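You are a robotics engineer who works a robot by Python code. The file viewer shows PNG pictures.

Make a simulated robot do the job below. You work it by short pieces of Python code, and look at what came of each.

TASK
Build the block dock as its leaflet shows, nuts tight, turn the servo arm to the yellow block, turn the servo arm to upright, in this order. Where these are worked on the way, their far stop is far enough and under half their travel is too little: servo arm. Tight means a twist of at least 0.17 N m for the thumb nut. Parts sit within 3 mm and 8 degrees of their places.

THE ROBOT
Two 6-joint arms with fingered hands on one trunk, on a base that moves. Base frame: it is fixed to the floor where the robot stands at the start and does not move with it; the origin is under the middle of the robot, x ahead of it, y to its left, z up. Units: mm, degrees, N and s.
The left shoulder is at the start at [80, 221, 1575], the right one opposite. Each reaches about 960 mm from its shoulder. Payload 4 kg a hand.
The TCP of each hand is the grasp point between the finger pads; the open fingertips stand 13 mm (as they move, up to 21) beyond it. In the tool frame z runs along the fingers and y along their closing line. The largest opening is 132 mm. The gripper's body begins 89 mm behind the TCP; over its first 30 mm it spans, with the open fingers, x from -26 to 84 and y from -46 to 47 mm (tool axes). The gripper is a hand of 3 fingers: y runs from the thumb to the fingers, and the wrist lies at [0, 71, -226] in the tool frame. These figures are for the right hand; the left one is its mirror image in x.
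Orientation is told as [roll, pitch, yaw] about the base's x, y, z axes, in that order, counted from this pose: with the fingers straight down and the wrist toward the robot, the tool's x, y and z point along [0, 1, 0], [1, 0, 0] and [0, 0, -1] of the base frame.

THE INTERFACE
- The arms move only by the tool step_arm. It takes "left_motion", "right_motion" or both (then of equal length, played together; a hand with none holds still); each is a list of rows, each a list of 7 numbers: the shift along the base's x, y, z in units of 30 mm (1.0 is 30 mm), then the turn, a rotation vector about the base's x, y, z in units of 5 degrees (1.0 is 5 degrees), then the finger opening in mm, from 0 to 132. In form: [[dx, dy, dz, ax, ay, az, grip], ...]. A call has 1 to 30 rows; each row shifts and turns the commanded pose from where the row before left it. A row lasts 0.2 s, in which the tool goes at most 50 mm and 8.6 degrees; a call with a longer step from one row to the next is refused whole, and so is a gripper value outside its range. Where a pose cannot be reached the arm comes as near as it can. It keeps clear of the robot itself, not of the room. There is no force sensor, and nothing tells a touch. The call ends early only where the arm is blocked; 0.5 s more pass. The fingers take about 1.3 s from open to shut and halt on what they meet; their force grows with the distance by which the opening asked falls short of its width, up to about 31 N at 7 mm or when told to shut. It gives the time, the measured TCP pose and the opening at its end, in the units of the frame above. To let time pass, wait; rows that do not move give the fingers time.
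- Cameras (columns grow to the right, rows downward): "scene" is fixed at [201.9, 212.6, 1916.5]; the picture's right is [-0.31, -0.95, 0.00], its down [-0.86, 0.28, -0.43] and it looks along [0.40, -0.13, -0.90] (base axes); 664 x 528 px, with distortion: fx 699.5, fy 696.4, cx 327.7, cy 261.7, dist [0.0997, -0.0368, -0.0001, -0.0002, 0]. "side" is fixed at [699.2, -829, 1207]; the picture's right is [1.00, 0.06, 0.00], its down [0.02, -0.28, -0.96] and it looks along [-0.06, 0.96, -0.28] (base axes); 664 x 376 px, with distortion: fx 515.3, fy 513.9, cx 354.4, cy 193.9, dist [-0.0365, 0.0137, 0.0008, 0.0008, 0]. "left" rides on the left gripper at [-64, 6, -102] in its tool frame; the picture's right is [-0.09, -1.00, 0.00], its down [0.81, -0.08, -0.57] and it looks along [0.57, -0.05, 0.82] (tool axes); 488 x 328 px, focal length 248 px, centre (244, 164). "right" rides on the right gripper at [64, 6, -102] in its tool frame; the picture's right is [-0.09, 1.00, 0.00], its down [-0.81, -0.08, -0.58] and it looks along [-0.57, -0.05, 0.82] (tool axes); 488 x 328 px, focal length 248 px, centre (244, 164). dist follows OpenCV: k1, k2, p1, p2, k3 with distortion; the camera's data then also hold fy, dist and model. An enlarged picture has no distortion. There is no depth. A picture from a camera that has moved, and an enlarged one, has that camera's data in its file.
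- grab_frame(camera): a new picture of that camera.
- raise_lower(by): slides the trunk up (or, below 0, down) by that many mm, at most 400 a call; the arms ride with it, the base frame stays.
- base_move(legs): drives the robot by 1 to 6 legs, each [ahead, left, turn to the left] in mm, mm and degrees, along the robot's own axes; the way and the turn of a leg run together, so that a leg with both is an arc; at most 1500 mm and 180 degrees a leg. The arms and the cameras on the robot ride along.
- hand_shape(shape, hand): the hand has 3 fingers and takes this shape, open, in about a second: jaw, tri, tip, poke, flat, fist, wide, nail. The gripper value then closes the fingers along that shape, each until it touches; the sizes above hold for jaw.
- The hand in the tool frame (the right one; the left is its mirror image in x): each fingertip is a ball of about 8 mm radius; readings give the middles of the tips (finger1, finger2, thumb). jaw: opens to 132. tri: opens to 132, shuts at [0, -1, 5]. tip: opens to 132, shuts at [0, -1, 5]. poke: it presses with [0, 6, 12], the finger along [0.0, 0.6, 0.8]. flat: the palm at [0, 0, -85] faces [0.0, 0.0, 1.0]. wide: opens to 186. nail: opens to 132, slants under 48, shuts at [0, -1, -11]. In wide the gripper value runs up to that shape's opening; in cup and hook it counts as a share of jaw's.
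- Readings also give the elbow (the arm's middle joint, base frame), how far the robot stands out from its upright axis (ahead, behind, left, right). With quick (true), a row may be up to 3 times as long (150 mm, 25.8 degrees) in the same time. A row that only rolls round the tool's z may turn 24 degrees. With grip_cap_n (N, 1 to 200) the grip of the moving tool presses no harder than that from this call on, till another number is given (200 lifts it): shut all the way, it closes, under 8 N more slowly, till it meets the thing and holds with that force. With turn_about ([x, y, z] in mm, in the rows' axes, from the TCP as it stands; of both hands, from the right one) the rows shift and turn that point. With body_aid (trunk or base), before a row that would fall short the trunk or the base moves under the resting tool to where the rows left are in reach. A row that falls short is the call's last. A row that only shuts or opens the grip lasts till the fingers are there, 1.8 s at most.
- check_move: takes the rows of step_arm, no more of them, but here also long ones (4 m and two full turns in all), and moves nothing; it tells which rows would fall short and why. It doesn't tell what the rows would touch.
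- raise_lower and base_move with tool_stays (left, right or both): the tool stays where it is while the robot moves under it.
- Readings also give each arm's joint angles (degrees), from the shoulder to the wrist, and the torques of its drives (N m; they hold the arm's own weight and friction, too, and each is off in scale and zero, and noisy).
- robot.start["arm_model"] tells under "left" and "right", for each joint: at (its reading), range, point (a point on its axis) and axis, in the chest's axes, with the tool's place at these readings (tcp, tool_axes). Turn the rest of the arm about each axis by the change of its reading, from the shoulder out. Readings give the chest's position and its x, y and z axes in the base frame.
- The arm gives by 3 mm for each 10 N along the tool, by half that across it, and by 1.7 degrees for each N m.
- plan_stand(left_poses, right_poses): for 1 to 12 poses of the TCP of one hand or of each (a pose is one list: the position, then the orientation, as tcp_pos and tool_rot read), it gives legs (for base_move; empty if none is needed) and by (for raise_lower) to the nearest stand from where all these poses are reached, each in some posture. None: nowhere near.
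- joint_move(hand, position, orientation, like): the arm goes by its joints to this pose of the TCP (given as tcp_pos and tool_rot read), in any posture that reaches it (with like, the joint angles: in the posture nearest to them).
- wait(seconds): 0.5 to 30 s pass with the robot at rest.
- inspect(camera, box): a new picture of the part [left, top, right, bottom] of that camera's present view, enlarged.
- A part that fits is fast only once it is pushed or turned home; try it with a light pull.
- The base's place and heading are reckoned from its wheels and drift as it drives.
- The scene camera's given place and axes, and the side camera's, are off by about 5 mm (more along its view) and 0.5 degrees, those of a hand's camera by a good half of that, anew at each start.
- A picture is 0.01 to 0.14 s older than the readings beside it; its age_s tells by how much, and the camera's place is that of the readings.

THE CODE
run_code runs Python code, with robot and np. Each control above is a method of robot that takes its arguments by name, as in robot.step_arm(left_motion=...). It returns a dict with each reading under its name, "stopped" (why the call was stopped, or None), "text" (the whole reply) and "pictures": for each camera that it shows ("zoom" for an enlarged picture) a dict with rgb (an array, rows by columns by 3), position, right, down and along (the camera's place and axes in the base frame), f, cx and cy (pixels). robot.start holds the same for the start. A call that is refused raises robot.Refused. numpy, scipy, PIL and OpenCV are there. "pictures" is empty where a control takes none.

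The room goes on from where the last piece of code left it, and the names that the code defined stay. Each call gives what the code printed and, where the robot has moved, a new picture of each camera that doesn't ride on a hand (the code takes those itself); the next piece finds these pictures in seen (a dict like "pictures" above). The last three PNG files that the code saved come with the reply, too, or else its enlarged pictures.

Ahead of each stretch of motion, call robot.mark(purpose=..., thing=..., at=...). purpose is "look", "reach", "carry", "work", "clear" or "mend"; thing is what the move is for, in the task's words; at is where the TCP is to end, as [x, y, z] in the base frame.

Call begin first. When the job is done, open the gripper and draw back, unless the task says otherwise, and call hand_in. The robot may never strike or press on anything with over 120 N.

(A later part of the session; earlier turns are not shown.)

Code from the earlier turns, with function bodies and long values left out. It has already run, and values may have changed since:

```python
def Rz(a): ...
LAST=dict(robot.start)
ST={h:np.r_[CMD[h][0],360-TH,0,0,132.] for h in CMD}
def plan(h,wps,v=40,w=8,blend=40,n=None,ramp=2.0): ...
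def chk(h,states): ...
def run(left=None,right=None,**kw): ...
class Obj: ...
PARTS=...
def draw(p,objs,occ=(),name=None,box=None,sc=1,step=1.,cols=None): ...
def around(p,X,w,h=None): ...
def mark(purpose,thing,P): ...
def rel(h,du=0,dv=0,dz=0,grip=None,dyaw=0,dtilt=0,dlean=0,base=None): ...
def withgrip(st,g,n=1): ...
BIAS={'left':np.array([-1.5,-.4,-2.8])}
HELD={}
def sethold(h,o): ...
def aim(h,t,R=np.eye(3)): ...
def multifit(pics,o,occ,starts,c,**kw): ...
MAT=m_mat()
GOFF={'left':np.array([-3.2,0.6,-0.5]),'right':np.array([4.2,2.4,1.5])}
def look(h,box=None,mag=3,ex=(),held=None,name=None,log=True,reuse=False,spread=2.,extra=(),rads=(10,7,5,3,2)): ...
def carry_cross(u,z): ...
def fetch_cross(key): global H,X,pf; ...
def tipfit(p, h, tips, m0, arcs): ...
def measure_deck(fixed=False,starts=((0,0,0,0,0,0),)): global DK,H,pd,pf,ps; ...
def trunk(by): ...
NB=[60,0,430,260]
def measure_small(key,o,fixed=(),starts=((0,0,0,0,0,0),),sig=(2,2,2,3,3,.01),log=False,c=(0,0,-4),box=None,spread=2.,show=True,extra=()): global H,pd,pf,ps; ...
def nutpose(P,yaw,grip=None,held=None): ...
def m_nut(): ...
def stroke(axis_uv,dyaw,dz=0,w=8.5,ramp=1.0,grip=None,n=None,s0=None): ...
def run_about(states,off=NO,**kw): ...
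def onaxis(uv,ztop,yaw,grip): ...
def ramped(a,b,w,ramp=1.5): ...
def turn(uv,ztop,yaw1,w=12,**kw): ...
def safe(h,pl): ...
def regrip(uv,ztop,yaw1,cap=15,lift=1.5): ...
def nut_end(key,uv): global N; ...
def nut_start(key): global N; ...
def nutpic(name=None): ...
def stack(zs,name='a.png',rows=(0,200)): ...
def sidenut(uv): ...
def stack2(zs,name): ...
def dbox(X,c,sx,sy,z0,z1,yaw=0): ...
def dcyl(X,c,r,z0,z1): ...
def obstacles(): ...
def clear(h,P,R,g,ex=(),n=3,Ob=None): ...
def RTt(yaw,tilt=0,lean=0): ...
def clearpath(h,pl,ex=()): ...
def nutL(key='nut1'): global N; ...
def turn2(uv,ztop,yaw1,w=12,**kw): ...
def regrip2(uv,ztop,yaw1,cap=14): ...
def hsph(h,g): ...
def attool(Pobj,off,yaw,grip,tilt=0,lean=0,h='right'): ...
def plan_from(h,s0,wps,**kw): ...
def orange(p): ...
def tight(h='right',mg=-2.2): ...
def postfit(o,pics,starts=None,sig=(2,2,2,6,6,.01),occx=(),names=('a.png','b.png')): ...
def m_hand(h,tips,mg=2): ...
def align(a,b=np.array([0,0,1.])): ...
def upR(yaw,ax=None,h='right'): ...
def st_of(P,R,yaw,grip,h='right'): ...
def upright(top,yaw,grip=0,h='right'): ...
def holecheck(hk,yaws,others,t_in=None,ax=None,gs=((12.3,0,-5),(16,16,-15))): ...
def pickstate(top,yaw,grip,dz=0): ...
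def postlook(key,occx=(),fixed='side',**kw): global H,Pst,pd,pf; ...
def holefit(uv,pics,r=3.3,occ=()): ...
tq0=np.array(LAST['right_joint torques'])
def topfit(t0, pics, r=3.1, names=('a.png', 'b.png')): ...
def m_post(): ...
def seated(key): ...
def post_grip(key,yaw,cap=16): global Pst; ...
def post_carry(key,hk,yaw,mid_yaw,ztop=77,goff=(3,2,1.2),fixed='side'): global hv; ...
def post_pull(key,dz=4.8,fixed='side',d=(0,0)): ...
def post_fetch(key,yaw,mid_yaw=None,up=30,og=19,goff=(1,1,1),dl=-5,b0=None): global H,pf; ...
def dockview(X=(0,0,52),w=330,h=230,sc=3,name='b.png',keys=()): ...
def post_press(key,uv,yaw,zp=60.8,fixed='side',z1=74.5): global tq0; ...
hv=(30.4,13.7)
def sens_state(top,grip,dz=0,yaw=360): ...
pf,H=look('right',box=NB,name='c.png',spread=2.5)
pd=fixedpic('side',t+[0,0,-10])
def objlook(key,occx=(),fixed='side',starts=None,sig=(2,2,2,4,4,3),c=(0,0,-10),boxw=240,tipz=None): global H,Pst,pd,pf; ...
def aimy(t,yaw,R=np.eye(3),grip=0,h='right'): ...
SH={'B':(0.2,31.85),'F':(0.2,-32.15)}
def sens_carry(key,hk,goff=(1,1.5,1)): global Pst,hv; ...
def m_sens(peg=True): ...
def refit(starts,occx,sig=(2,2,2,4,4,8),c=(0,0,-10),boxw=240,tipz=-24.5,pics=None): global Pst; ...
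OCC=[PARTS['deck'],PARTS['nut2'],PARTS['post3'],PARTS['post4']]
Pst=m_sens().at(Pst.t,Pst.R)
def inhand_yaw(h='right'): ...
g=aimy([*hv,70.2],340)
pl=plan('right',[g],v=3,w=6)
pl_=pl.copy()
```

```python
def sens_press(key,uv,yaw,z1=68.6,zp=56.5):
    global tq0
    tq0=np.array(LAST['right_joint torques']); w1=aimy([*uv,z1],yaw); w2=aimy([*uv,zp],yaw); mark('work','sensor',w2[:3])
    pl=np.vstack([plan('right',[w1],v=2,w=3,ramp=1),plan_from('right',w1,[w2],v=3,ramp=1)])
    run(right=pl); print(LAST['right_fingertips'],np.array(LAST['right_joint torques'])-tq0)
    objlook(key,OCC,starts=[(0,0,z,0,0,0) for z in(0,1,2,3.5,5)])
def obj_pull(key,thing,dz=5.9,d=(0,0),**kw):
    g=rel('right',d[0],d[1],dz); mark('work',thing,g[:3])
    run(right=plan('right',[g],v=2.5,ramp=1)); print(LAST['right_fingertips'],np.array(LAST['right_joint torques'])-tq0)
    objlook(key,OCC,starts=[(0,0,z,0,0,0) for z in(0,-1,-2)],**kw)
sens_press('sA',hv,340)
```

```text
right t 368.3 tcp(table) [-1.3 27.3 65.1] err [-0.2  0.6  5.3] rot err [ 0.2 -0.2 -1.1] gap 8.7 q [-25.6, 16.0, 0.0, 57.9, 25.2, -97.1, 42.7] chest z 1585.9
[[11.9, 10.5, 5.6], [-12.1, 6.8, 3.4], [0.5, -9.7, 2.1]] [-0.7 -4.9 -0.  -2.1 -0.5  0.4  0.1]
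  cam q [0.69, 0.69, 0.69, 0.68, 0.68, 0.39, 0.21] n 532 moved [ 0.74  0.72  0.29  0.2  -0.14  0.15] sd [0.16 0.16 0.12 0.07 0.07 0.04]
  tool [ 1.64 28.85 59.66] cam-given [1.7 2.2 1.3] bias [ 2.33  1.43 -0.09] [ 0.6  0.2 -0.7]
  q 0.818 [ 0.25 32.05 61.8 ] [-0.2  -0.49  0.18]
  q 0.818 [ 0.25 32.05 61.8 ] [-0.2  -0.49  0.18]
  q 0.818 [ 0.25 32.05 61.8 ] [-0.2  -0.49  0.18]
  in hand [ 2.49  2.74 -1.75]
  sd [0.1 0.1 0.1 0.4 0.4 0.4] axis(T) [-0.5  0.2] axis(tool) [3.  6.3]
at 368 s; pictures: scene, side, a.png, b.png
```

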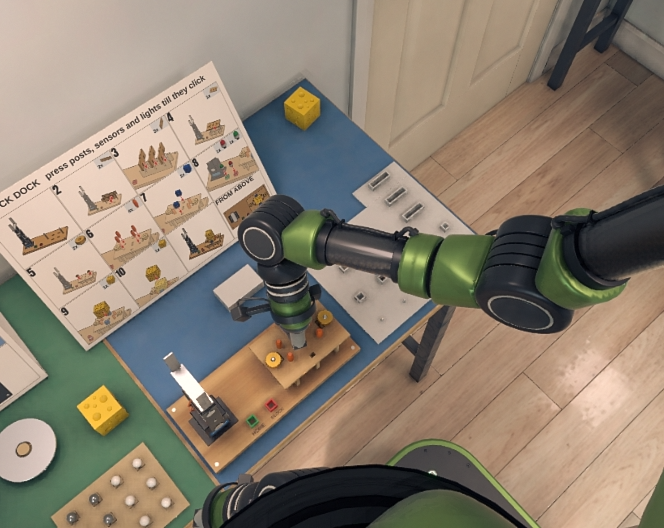

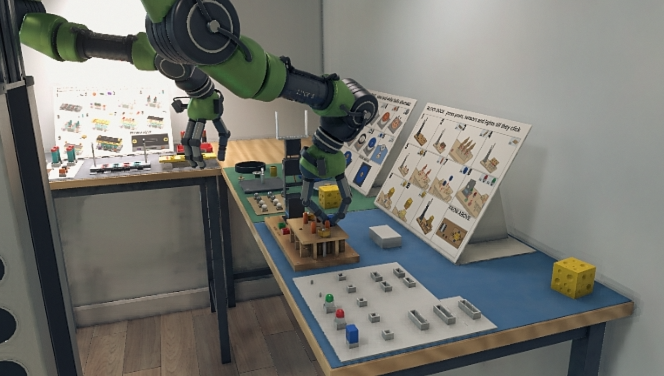

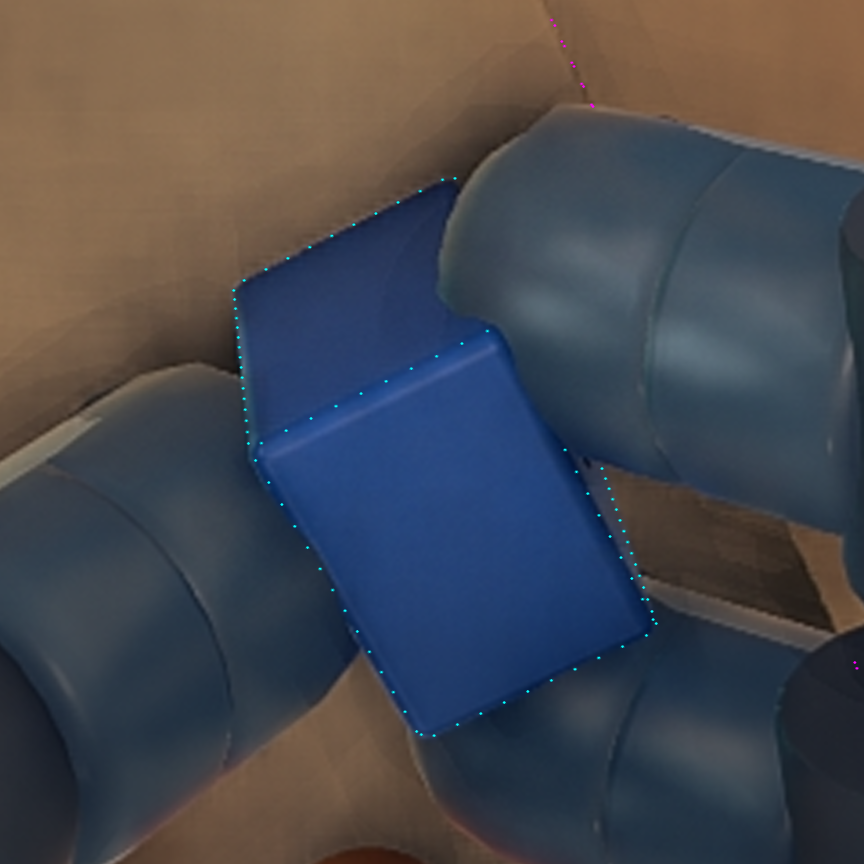

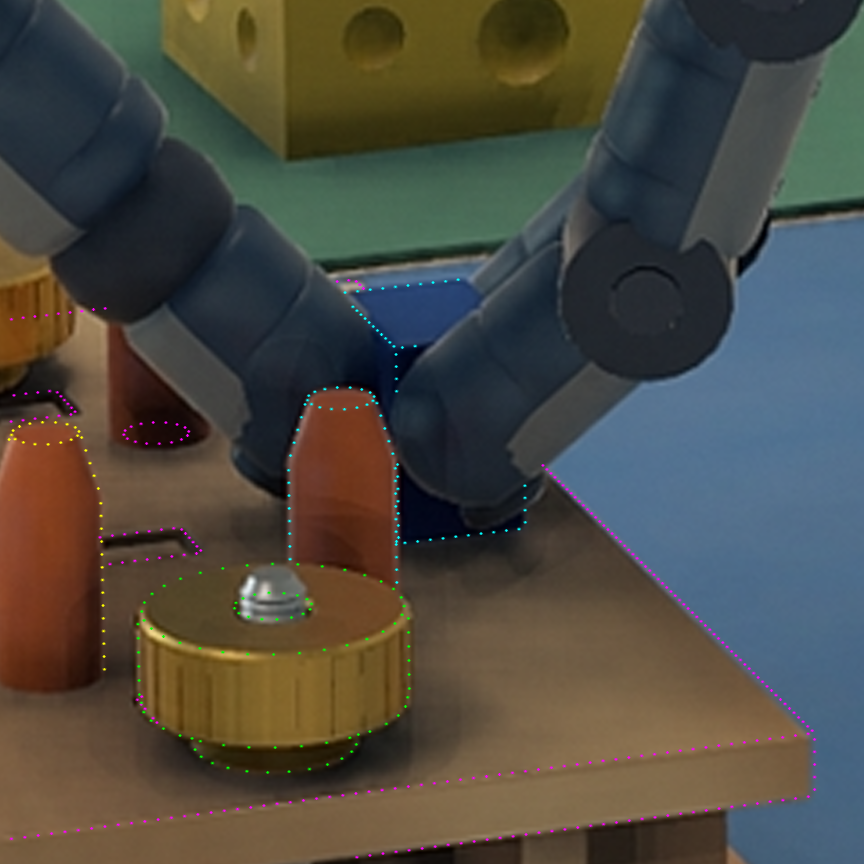

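```python
obj_pull('sA','sensor',6.5)
```

```text
right t 369.7 tcp(table) [-1.1 27.4 65.9] err [-0.   0.4 -0.4] rot err [ 0.1 -0.1 -1. ] gap 8.4 q [-25.8, 15.7, 0.0, 58.7, 25.2, -97.6, 43.2] chest z 1585.0
[[11.9, 10.5, 5.6], [-11.6, 7.2, 4.6], [0.5, -9.7, 2.1]] [-1.4  1.8 -0.2  1.   0.1 -1.1  0. ]
  cam q [0.7, 0.7, 0.7, 0.7, 0.7, 0.38, 0.32] n 540 moved [ 0.61  0.36  0.93  0.21 -0.12  0.17] sd [0.15 0.15 0.12 0.06 0.06 0.04]
  tool [ 1.66 28.72 60.82] cam-given [1.6 1.9 1.9] bias [ 2.35  1.3  -5.43] [ 0.4  0.1 -0.8]
  q 0.844 [ 0.32 31.96 61.82] [ 0.05 -0.41  0.06]
  q 0.843 [ 0.32 31.96 61.82] [ 0.05 -0.41  0.06]
  q 0.843 [ 0.32 31.96 61.82] [ 0.04 -0.41  0.07]
  in hand [ 2.42  2.66 -0.62]
  sd [0.1 0.1 0.1 0.4 0.4 0.4] axis(T) [-0.4 -0. ] axis(tool) [2.7 5.9]
at 370 s; pictures: scene, side, a.png, b.png
```

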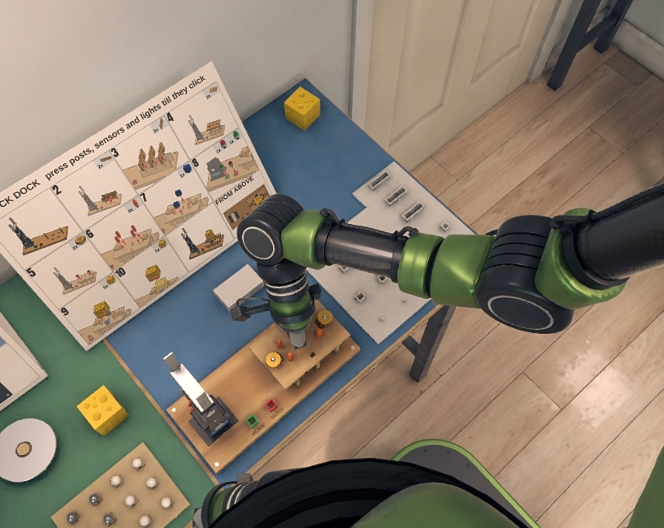

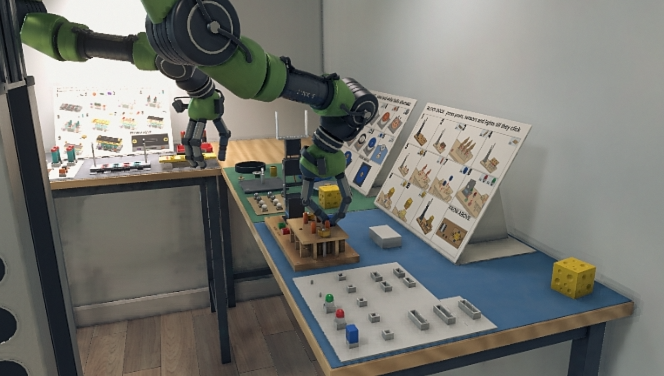

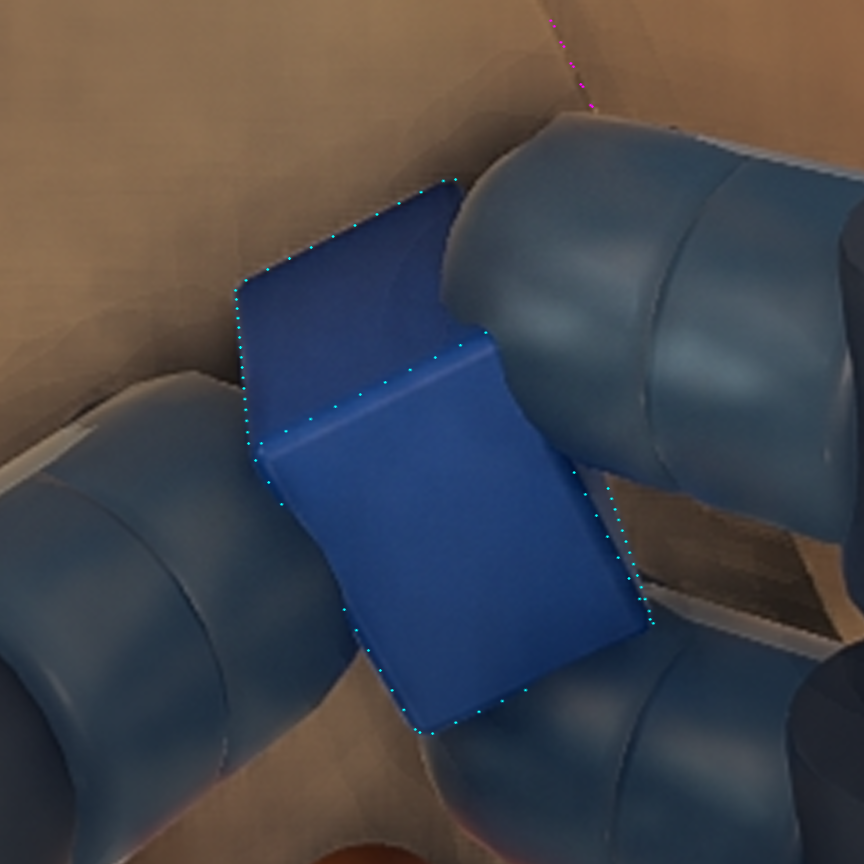

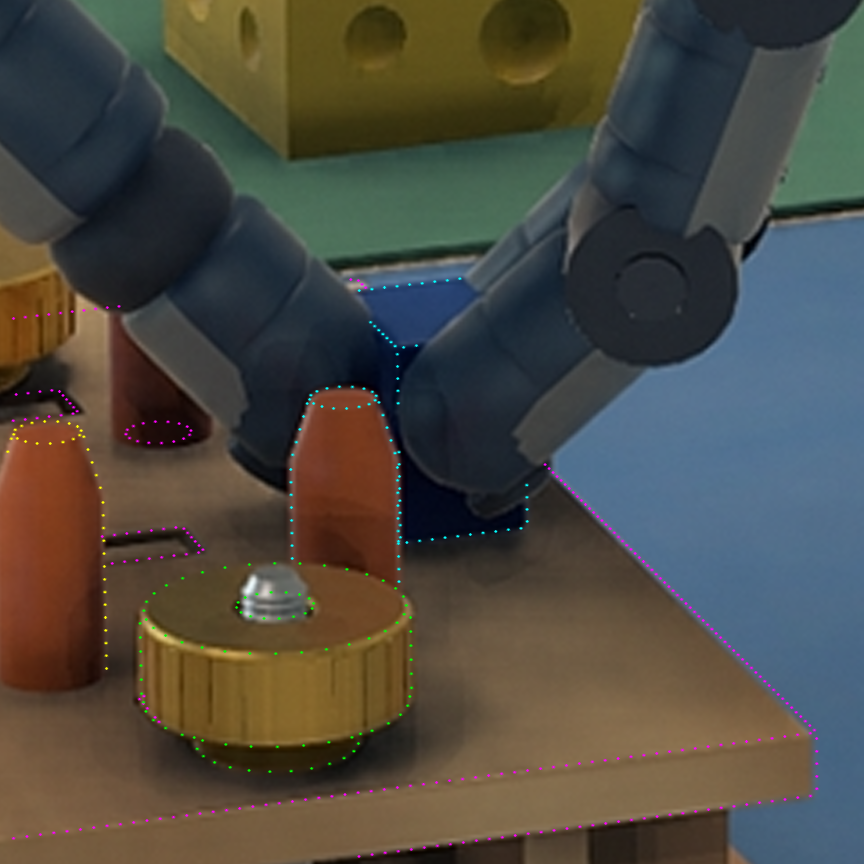

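```python
obj_pull('sA','sensor',1.4)
```

```text
right t 370.6 tcp(table) [ 0.3 27.7 69.5] err [ 0.2 -1.   1.8] rot err [ 0.  -0.1 -1. ] gap 8.6 q [-25.6, 15.6, 0.0, 59.3, 25.2, -98.1, 43.2] chest z 1585.6
[[11.9, 10.5, 5.6], [-11.6, 7.8, 4.3], [-0.5, -10.9, 1.7]] [-1.   0.3 -0.5  0.3 -0.2 -0.5  0.1]
  cam q [0.68, 0.68, 0.68, 0.68, 0.68, 0.67, 0.3] n 561 moved [-0.19  0.88  0.51  0.11 -0.04  0.13] sd [0.14 0.16 0.12 0.07 0.06 0.04]
  tool [ 2.1  28.38 63.44] cam-given [0.8 2.4 1.5] bias [ 2.79  0.97 -4.22] [ 0.3  0.2 -0.7]
  q 0.740 [ 0.49 31.64 65.  ] [ 0.13 -0.46  0.57]
  q 0.740 [ 0.49 31.64 65.  ] [ 0.13 -0.46  0.57]
  q 0.740 [ 0.49 31.64 65.  ] [ 0.13 -0.47  0.57]
  in hand [ 2.7   2.64 -1.18]
  sd [0.1 0.1 0.1 0.4 0.4 0.4] axis(T) [-0.5 -0.1] axis(tool) [2.7 5.8]
at 371 s; pictures: scene, side, a.png, b.png
```

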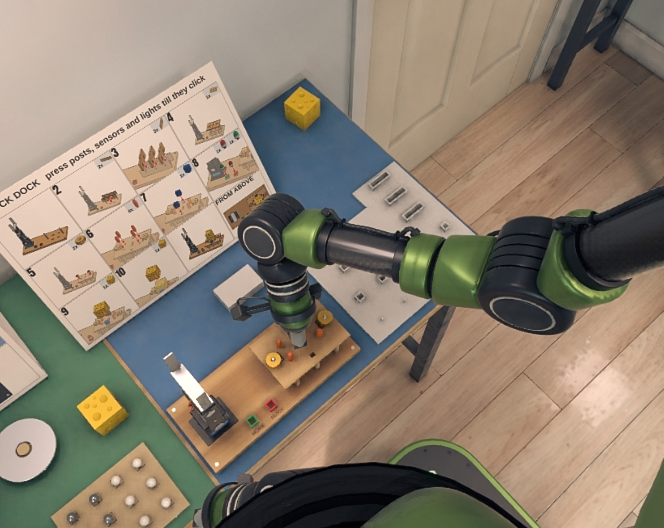

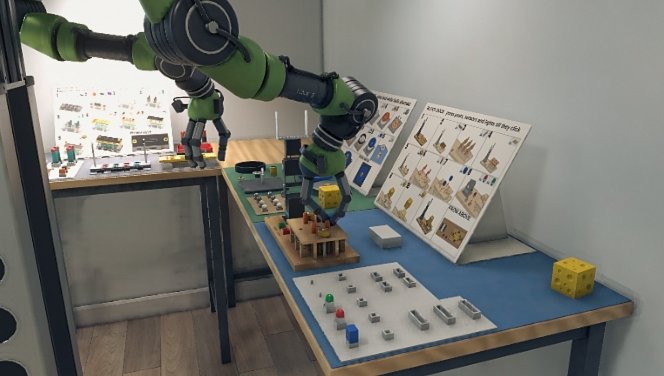

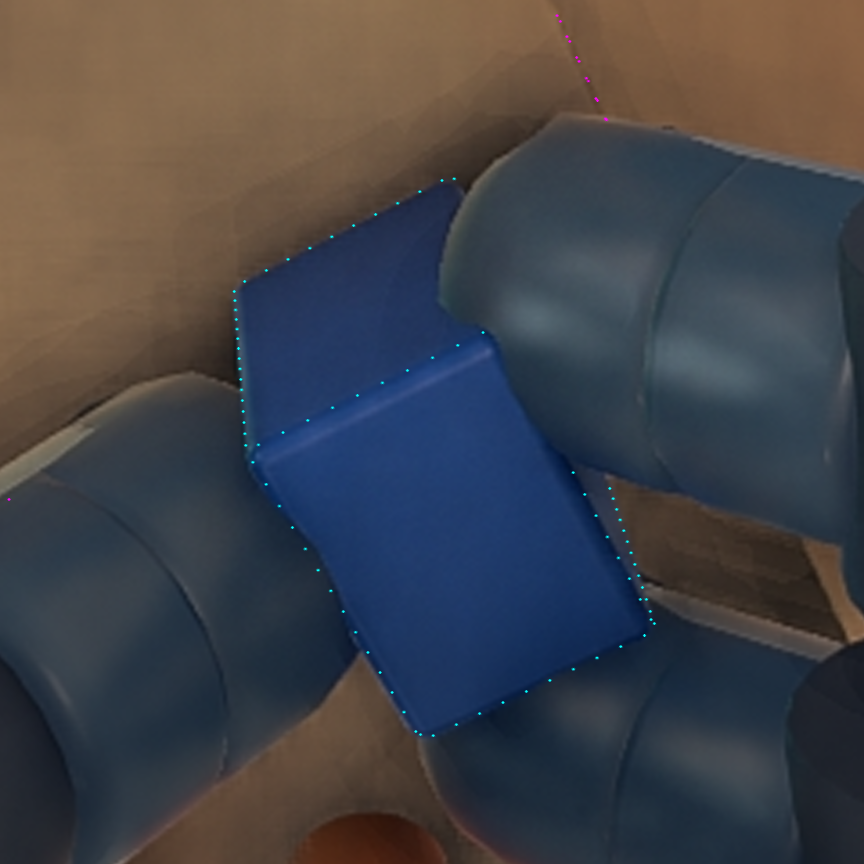

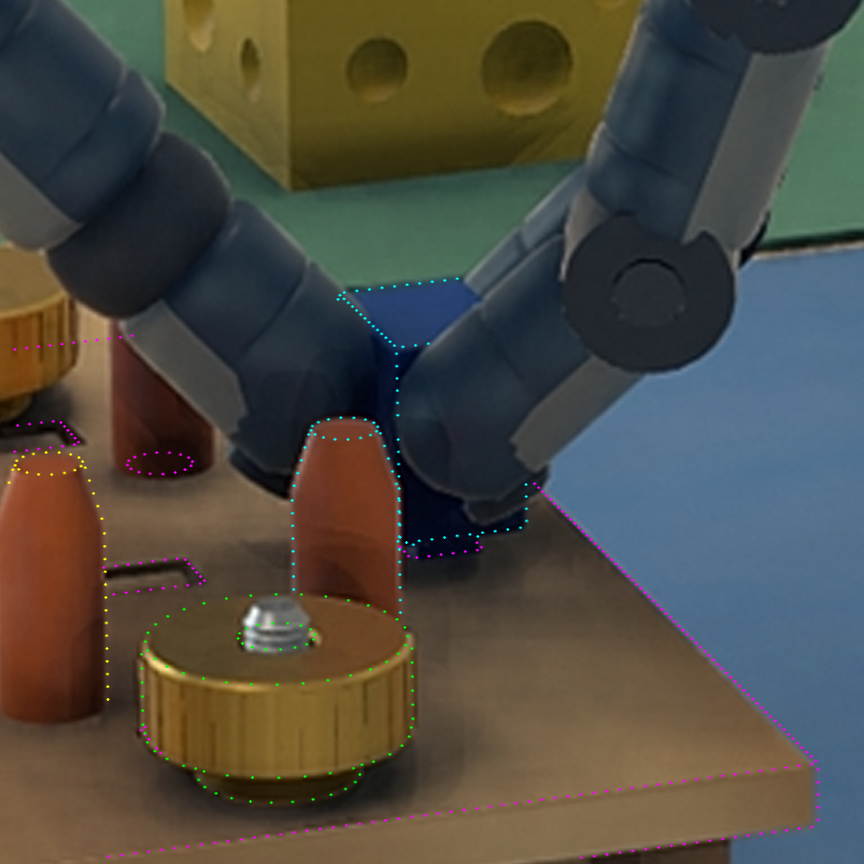

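```python
tq0=np.array(LAST['right_joint torques']); w1=aimy([0.3,31.9,68.3],340); w2=aimy([0.3,31.9,56.8],340); mark('mend','sensor',w2[:3])
pl=np.vstack([plan('right',[w1],v=2.5,w=3,ramp=1),plan_from('right',w1,[w2],v=3,ramp=1)])
run(right=pl); print(LAST['right_fingertips'],np.array(LAST['right_joint torques'])-tq0)
objlook('sA',OCC,starts=[(0,0,z,0,0,0) for z in(0,1,2,3.5,5)])
```

```text
right t 372.4 tcp(table) [-1.1 27.5 65.3] err [-0.1  0.2  5.8] rot err [ 0.  0. -1.] gap 9.2 q [-25.5, 16.3, 0.0, 57.4, 25.7, -97.1, 43.0] chest z 1584.6
[[12.3, 9.3, 4.5], [-11.4, 6.8, 5.0], [0.1, -10.6, 1.9]] [-1.2 -4.2  0.6 -2.5  0.   1.1 -0.4]
  cam q [0.68, 0.27, 0.19, 0.18, 0.14, 0.1, 0.08] n 539 moved [ 1.51  2.75  1.19  0.25 -0.11  0.19] sd [0.17 0.15 0.12 0.06 0.07 0.04]
  tool [ 1.62 29.03 59.48] cam-given [2.5 4.3 2.2] bias [2.54 1.38 0.03] [ 0.3  0.  -0.7]
  q 0.820 [ 0.25 32.04 61.92] [-0.07 -0.24  0.44]
  q 0.820 [ 0.25 32.04 61.92] [-0.07 -0.24  0.44]
  q 0.820 [ 0.25 32.04 61.92] [-0.08 -0.24  0.44]
  in hand [ 2.45  2.54 -2.09]
  sd [0.1 0.1 0.1 0.5 0.4 0.4] axis(T) [-0.2  0.1] axis(tool) [2.8 5.7]
at 372 s; pictures: scene, side, a.png, b.png
```

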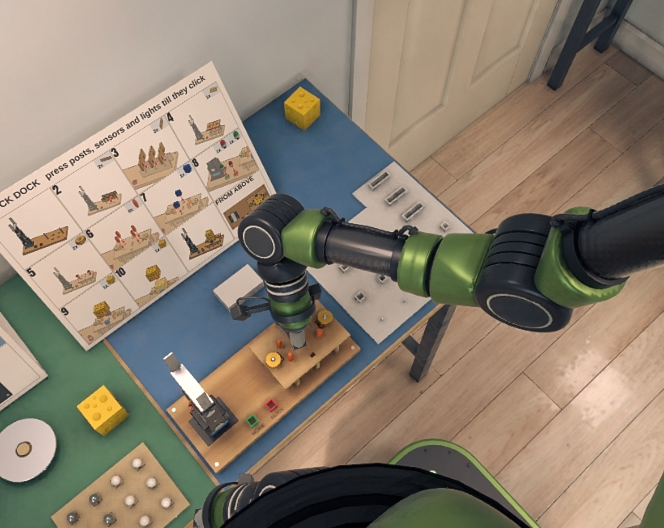

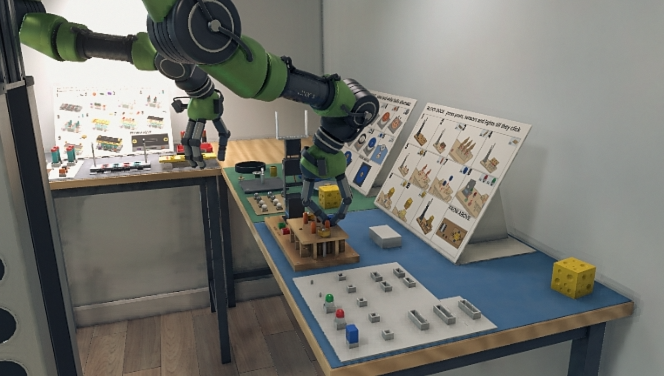

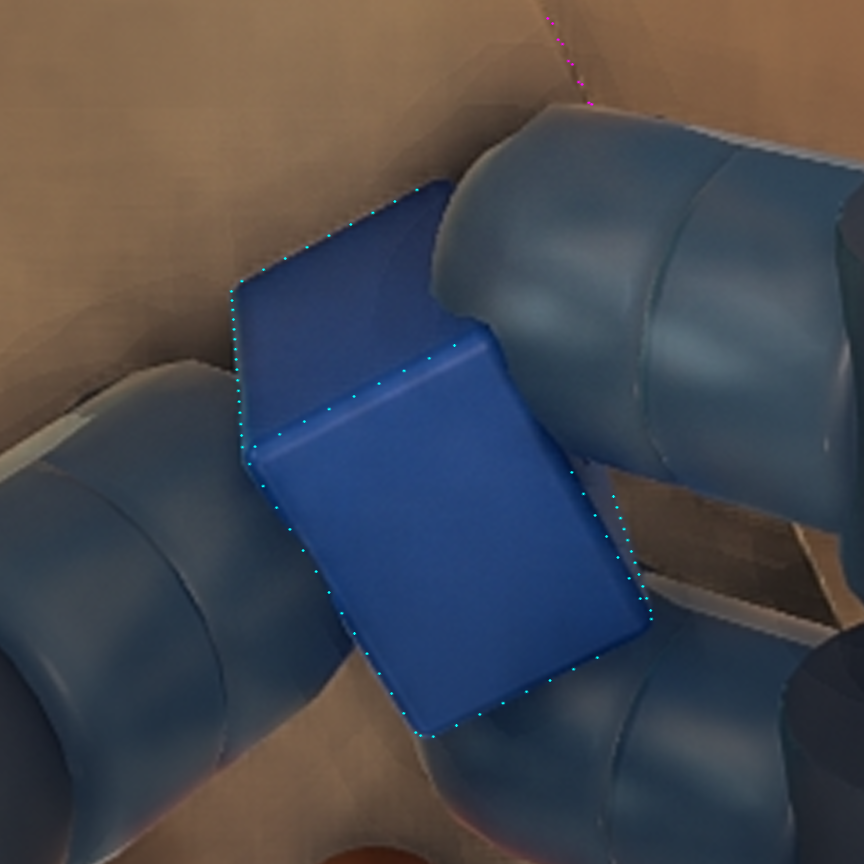

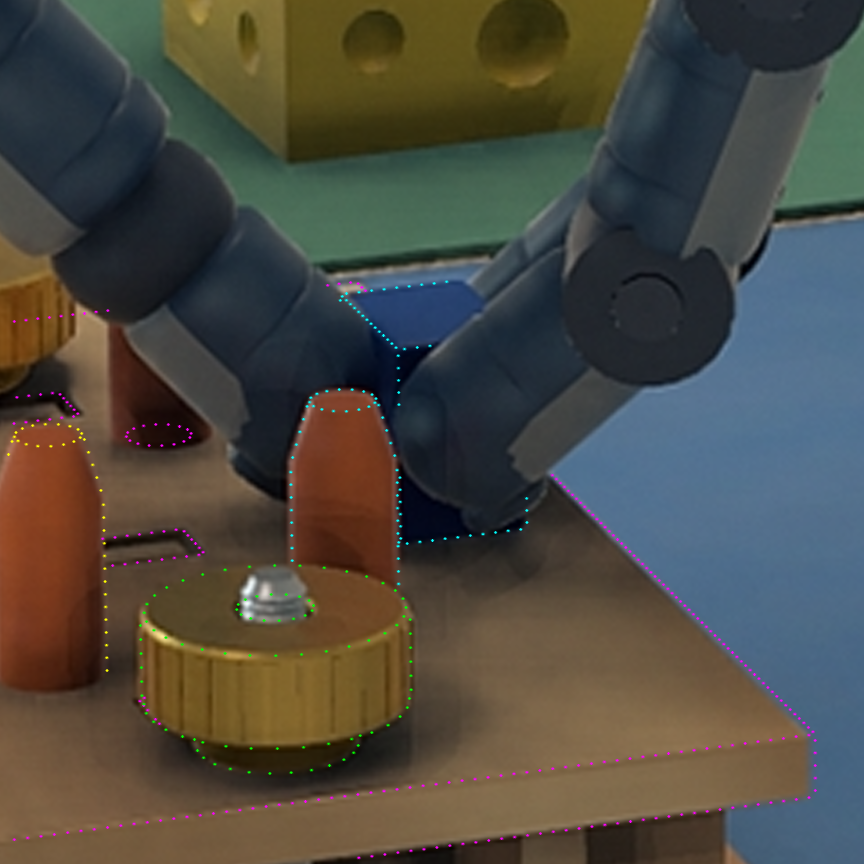

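```python
obj_pull('sA','sensor',5.9)
```

```text
right t 374.0 tcp(table) [-1.4 27.6 65.5] err [-0.   0.5  0.1] rot err [-0.3  0.1 -1.1] gap 7.7 q [-25.4, 16.1, 0.0, 57.9, 25.7, -97.6, 43.2] chest z 1585.7
[[12.3, 9.3, 4.5], [-11.4, 6.8, 5.0], [-0.1, -10.9, 3.5]] [-1.1 -0.2  0.5 -0.1  0.4  0.1 -0.2]
  cam q [0.7, 0.7, 0.7, 0.7, 0.7, 0.46, 0.3] n 560 moved [ 0.75  0.5   0.52  0.3  -0.06  0.09] sd [0.15 0.15 0.11 0.06 0.06 0.04]
  tool [ 1.93 29.35 60.63] cam-given [1.7 2.  1.5] bias [ 2.85  1.69 -4.72] [ 0.1 -0.1 -0.7]
  q 0.831 [ 0.36 32.   61.84] [-0.03 -0.17  0.77]
  q 0.831 [ 0.36 32.   61.84] [-0.03 -0.17  0.77]
  q 0.831 [ 0.36 32.   61.84] [-0.04 -0.17  0.77]
  in hand [ 2.45  2.03 -0.92]
  sd [0.1 0.1 0.1 0.5 0.4 0.4] axis(T) [-0.2  0. ] axis(tool) [2.6 5.6]
at 374 s; pictures: scene, side, a.png, b.png
```

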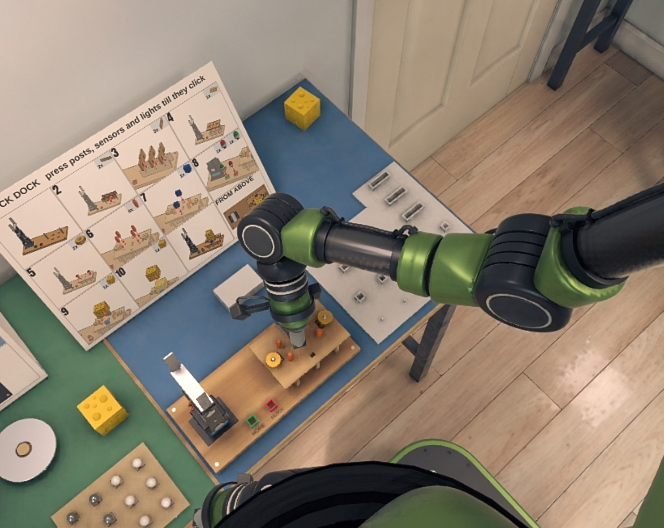

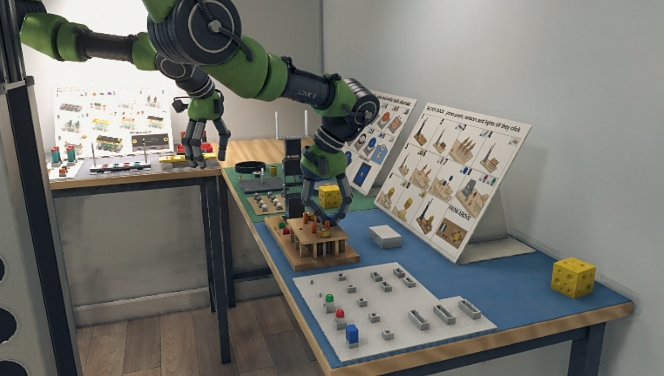

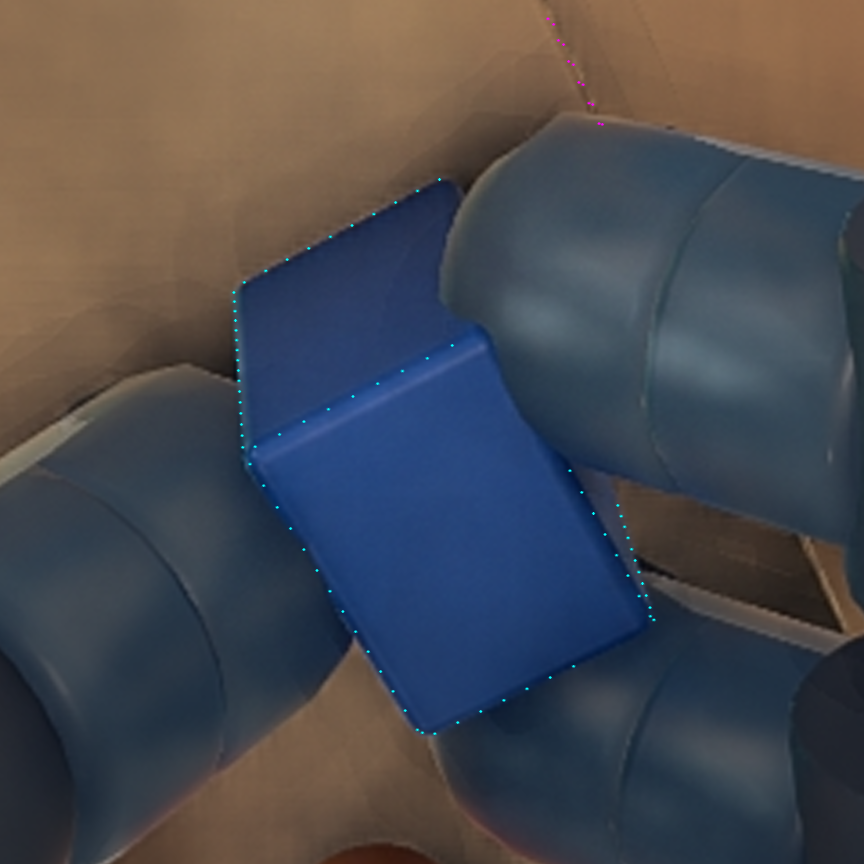

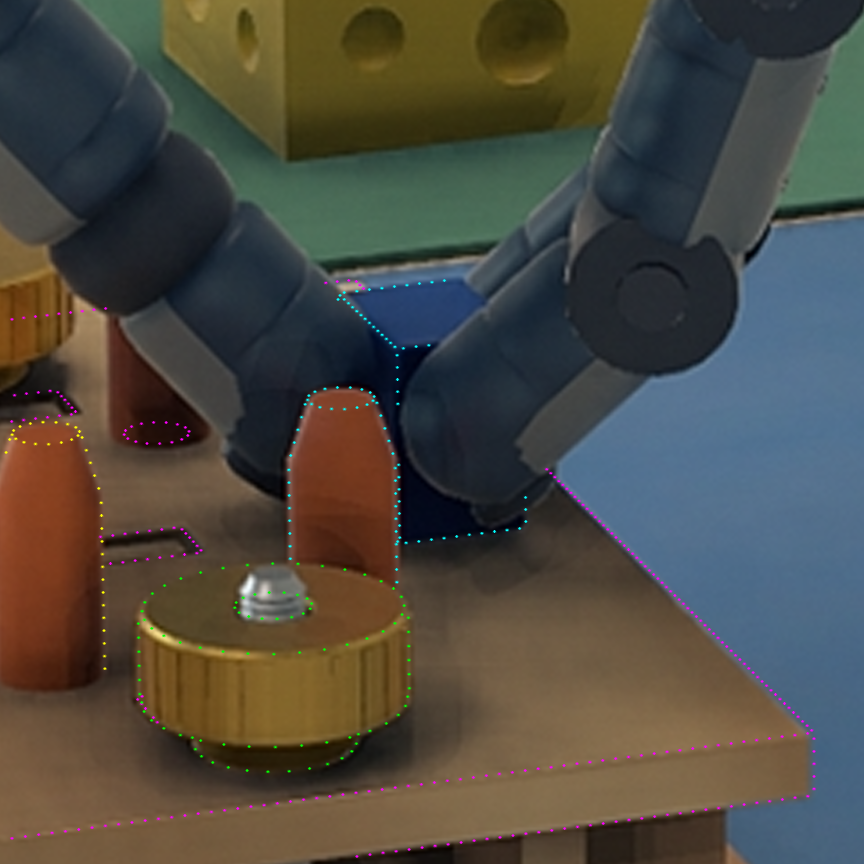

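```python
PARTS['sA']=m_sens(False).at(np.array([0.3,32.0,61.85]),np.eye(3))
HS=(np.array([2.5,2.0,-0.3]),HELD['right'][1].copy()); HELD['right']=HS; print(inhand_yaw())
t=PARTS['sB'].t; o=rel('right',0,0,0.0,grip=20); w1=rel('right',0,0,30,grip=22); BIAS['right']=np.array([3.2,1.0,-4.8])
w2=aimy([t[0]-110,t[1]+20,88],340,grip=28); w3=aimy(t+[0,0,45],340,grip=28); w4=aimy(t+[0,0,0.8],340,grip=28)
pl=np.vstack([o,plan_from('right',o,[w1,w2,w3,w4],v=36,blend=[14,45,18],ramp=2.5)]); chk('right',pl); clearpath('right',pl,('table','deck')); safe('right',pl)
mark('clear','sensor',w1[:3]); run(right=pl[:1]); mark('reach','sensor',w4[:3]); run(right=pl[1:])
GOFF['right']=np.array([1.5,3.5,1.0]); pf,H=look('right',box=NB,name='c.png',spread=2.5); print(H.R.T@(t-H.t))
q=dockview(X=(0,10,52),keys=('post4','sA'),name='b.png')
```

```text
21.629921003664858
right 16 rows; qmin [ -25.   -2.    0.   58.   -0. -116.   -5.] qmax [ 24.  16.   0.  85.  26. -98.  44.] maxstep 6.0
  clear [('sA', (2.9, 0)), ('sB', (5.8, 15)), ('post1', (10.9, 0)), ('post4', (11.7, 3)), ('post2', (12.4, 0))]
right 16 rows; qmin [ -25.   -2.    0.   58.   -0. -116.   -5.] qmax [ 24.  16.   0.  85.  26. -98.  44.] maxstep 6.0
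Traceback (most recent call last):
  File "code175", line 6, in <module>
    pl=np.vstack([o,plan_from('right',o,[w1,w2,w3,w4],v=36,blend=[14,45,18],ramp=2.5)]); chk('right',pl); clearpath('right',pl,('table','deck')); safe('right',pl)
                                                                                                                                                  ~~~~^^^^^^^^^^^^
  File "code92", line 4, in safe
    if not okk: chk(h,pl); raise Exception('path out of range')
                           ^^^^^^^^^^^^^^^^^^^^^^^^^^^^^^^^^^^^
Exception: path out of range
at 374 s; pictures: none, as the robot has not moved
```

```python
w2=aimy([t[0]-110,t[1]+20,82],340,grip=28); w2[5]-=5
pl=np.vstack([o,plan_from('right',o,[w1,w2,w3,w4],v=36,blend=[14,45,18],ramp=2.5)]); chk('right',pl); clearpath('right',pl,('table','deck')); safe('right',pl)
mark('clear','sensor',w1[:3]); run(right=pl[:1]); mark('reach','sensor',w4[:3]); run(right=pl[1:])
GOFF['right']=np.array([1.5,3.5,1.0]); pf,H=look('right',box=NB,name='c.png',spread=2.5); print(H.R.T@(t-H.t))
q=dockview(X=(0,10,52),keys=('post4','sA'),name='b.png')
```

```text
right 16 rows; qmin [ -25.   -5.    0.   58.   -0. -113.   -5.] qmax [ 24.  16.   0.  87.  26. -98.  44.] maxstep 7.0
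  clear [('sA', (2.9, 0)), ('sB', (5.8, 15)), ('post4', (10.7, 3)), ('post1', (10.9, 0)), ('post3', (12.2, 3))]
right t 375.2 tcp(table) [-1.2 27.3 65.3] err [-0.3  0.3 -0.1] rot err [-0.2  0.1 -1. ] gap 20.3 q [-25.4, 16.0, 0.0, 58.0, 25.7, -97.6, 43.1] chest z 1585.7
right t 379.1 tcp(table) [345.2 -55.   23.2] err [-0.8  0.3  1.1] rot err [ 0.2 -0.  -0.8] gap 27.1 q [24.4, 2.9, 0.0, 67.4, 0.4, -104.8, -4.3] chest z 1585.2
  cam q [0.53, 0.53, 0.52, 0.5, 0.49, 0.47, 0.3] n 260 moved [-0.03  0.55 -0.88  0.11 -0.04  0.  ] sd [0.36 0.35 0.23 0.13 0.15 0.08]
  tool [348.14 -52.97  16.66] cam-given [1.5 4.  0.1] bias [ 2.58  1.2  -5.42] [ 0.2  0.2 -0.8]
[ 1.8  2.  -0.1]
  q 0.445 [30.38 13.67 66.61] [ 0.23 -0.09 -0.  ]
  q 0.429 [30.39 13.7  67.13] [ 0.25 -0.08 -0.  ]
  q 0.285 [ 0.31 31.74 61.7 ] [-0.22  0.06 -0.  ]
  q 0.279 [ 0.32 31.45 62.52] [-0.07  0.09  0.  ]
at 379 s; pictures: scene, side, c.png, b.png
```

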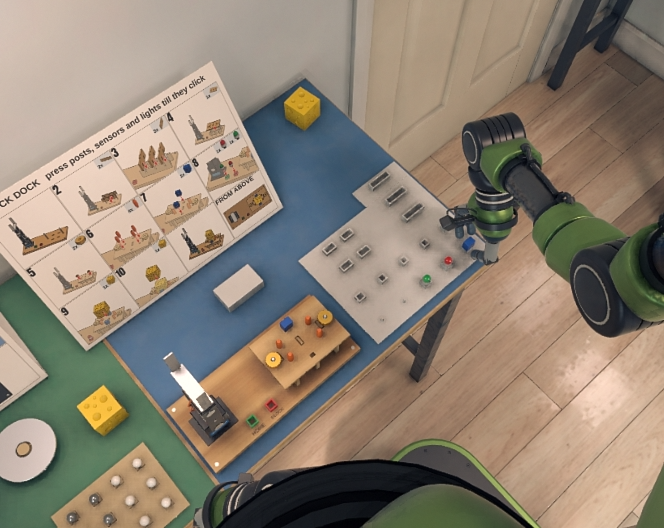

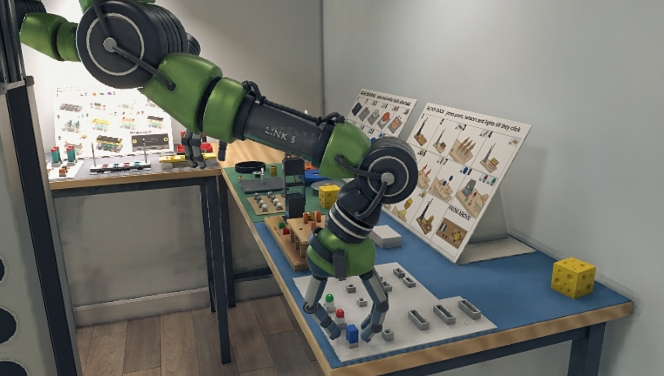

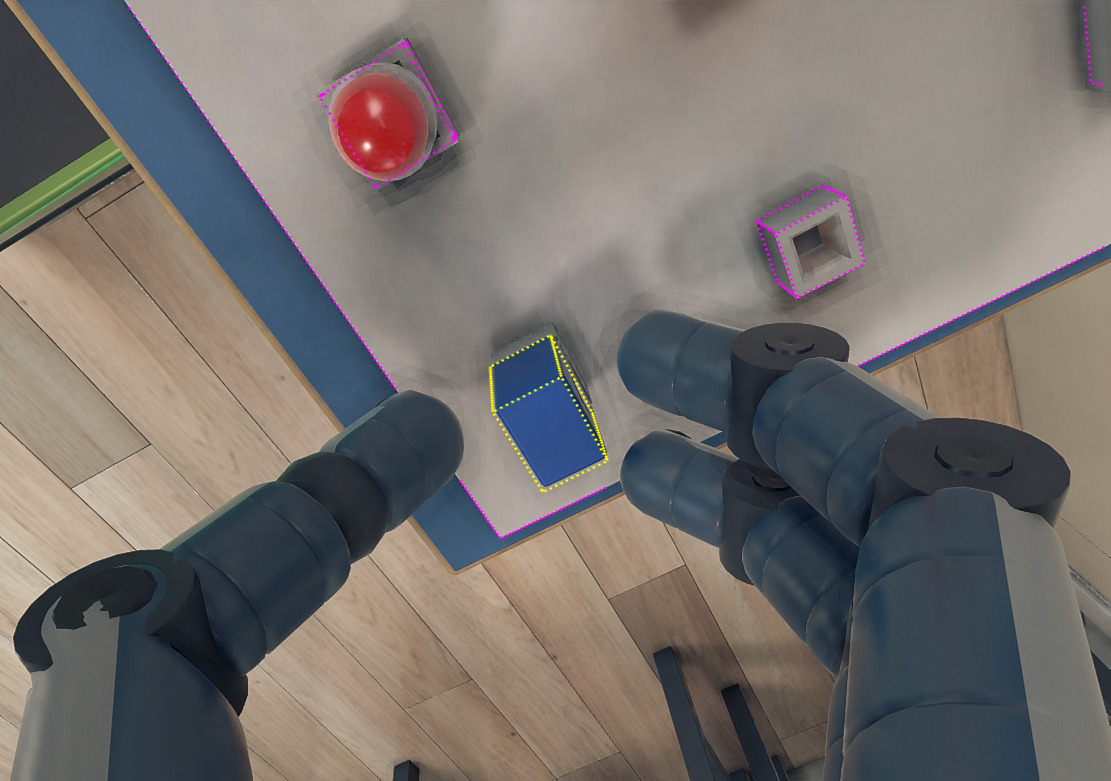

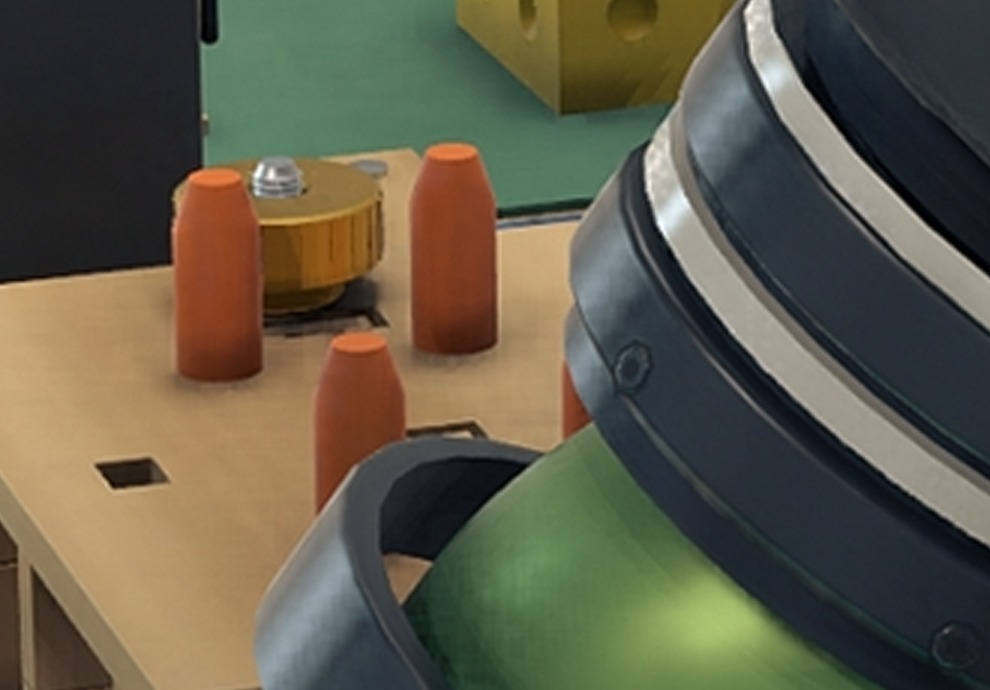

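```python
g=aimy(t,340,grip=20); mark('reach','sensor',g[:3]); run(right=withgrip(np.array([g]),0),grip_cap_n=20); print(LAST['right_fingertips'])
Pst=m_sens(False); objlook('sB',[MAT],starts=[(0,0,.5,0,0,y) for y in(-6,-3,0,3,6)],sig=(2,2,2,4,4,6)); print(inhand_yaw())
```

```text
right t 380.8 tcp(table) [345.4 -54.5  23.7] err [-0.2  0.7  1.8] rot err [-0.1  0.1 -0.9] gap 6.7 q [24.1, 3.1, 0.0, 67.3, 0.2, -105.1, -3.8] chest z 1585.2
[[11.7, 11.6, 4.9], [-12.2, 5.1, 3.3], [0.8, -11.3, 2.9]]
  cam q [0.62, 0.62, 0.62, 0.61, 0.54, 0.52, 0.31] n 179 moved [-0.14  1.23  0.55 -0.03 -0.01  0.03] sd [0.38 0.39 0.23 0.14 0.16 0.08]
  tool [348.9  -52.51  16.71] cam-given [1.4 4.7 1.5] bias [ 2.72  1.85 -5.19] [-0.   0.2 -0.8]
  q 0.749 [344.86 -49.86  17.32] [-0.34 -4.49 -0.3 ]
  q 0.749 [344.86 -49.86  17.32] [-0.34 -4.49 -0.3 ]
  q 0.749 [344.86 -49.86  17.32] [-0.34 -4.49 -0.3 ]
  in hand [ 4.75  1.02 -0.31]
  sd [0.1 0.  0.1 0.3 0.4 0.3] axis(T) [-4.5  0.4] axis(tool) [6.9 4.1] 
21.28036408861245
at 381 s; pictures: scene, side, a.png, b.png
```

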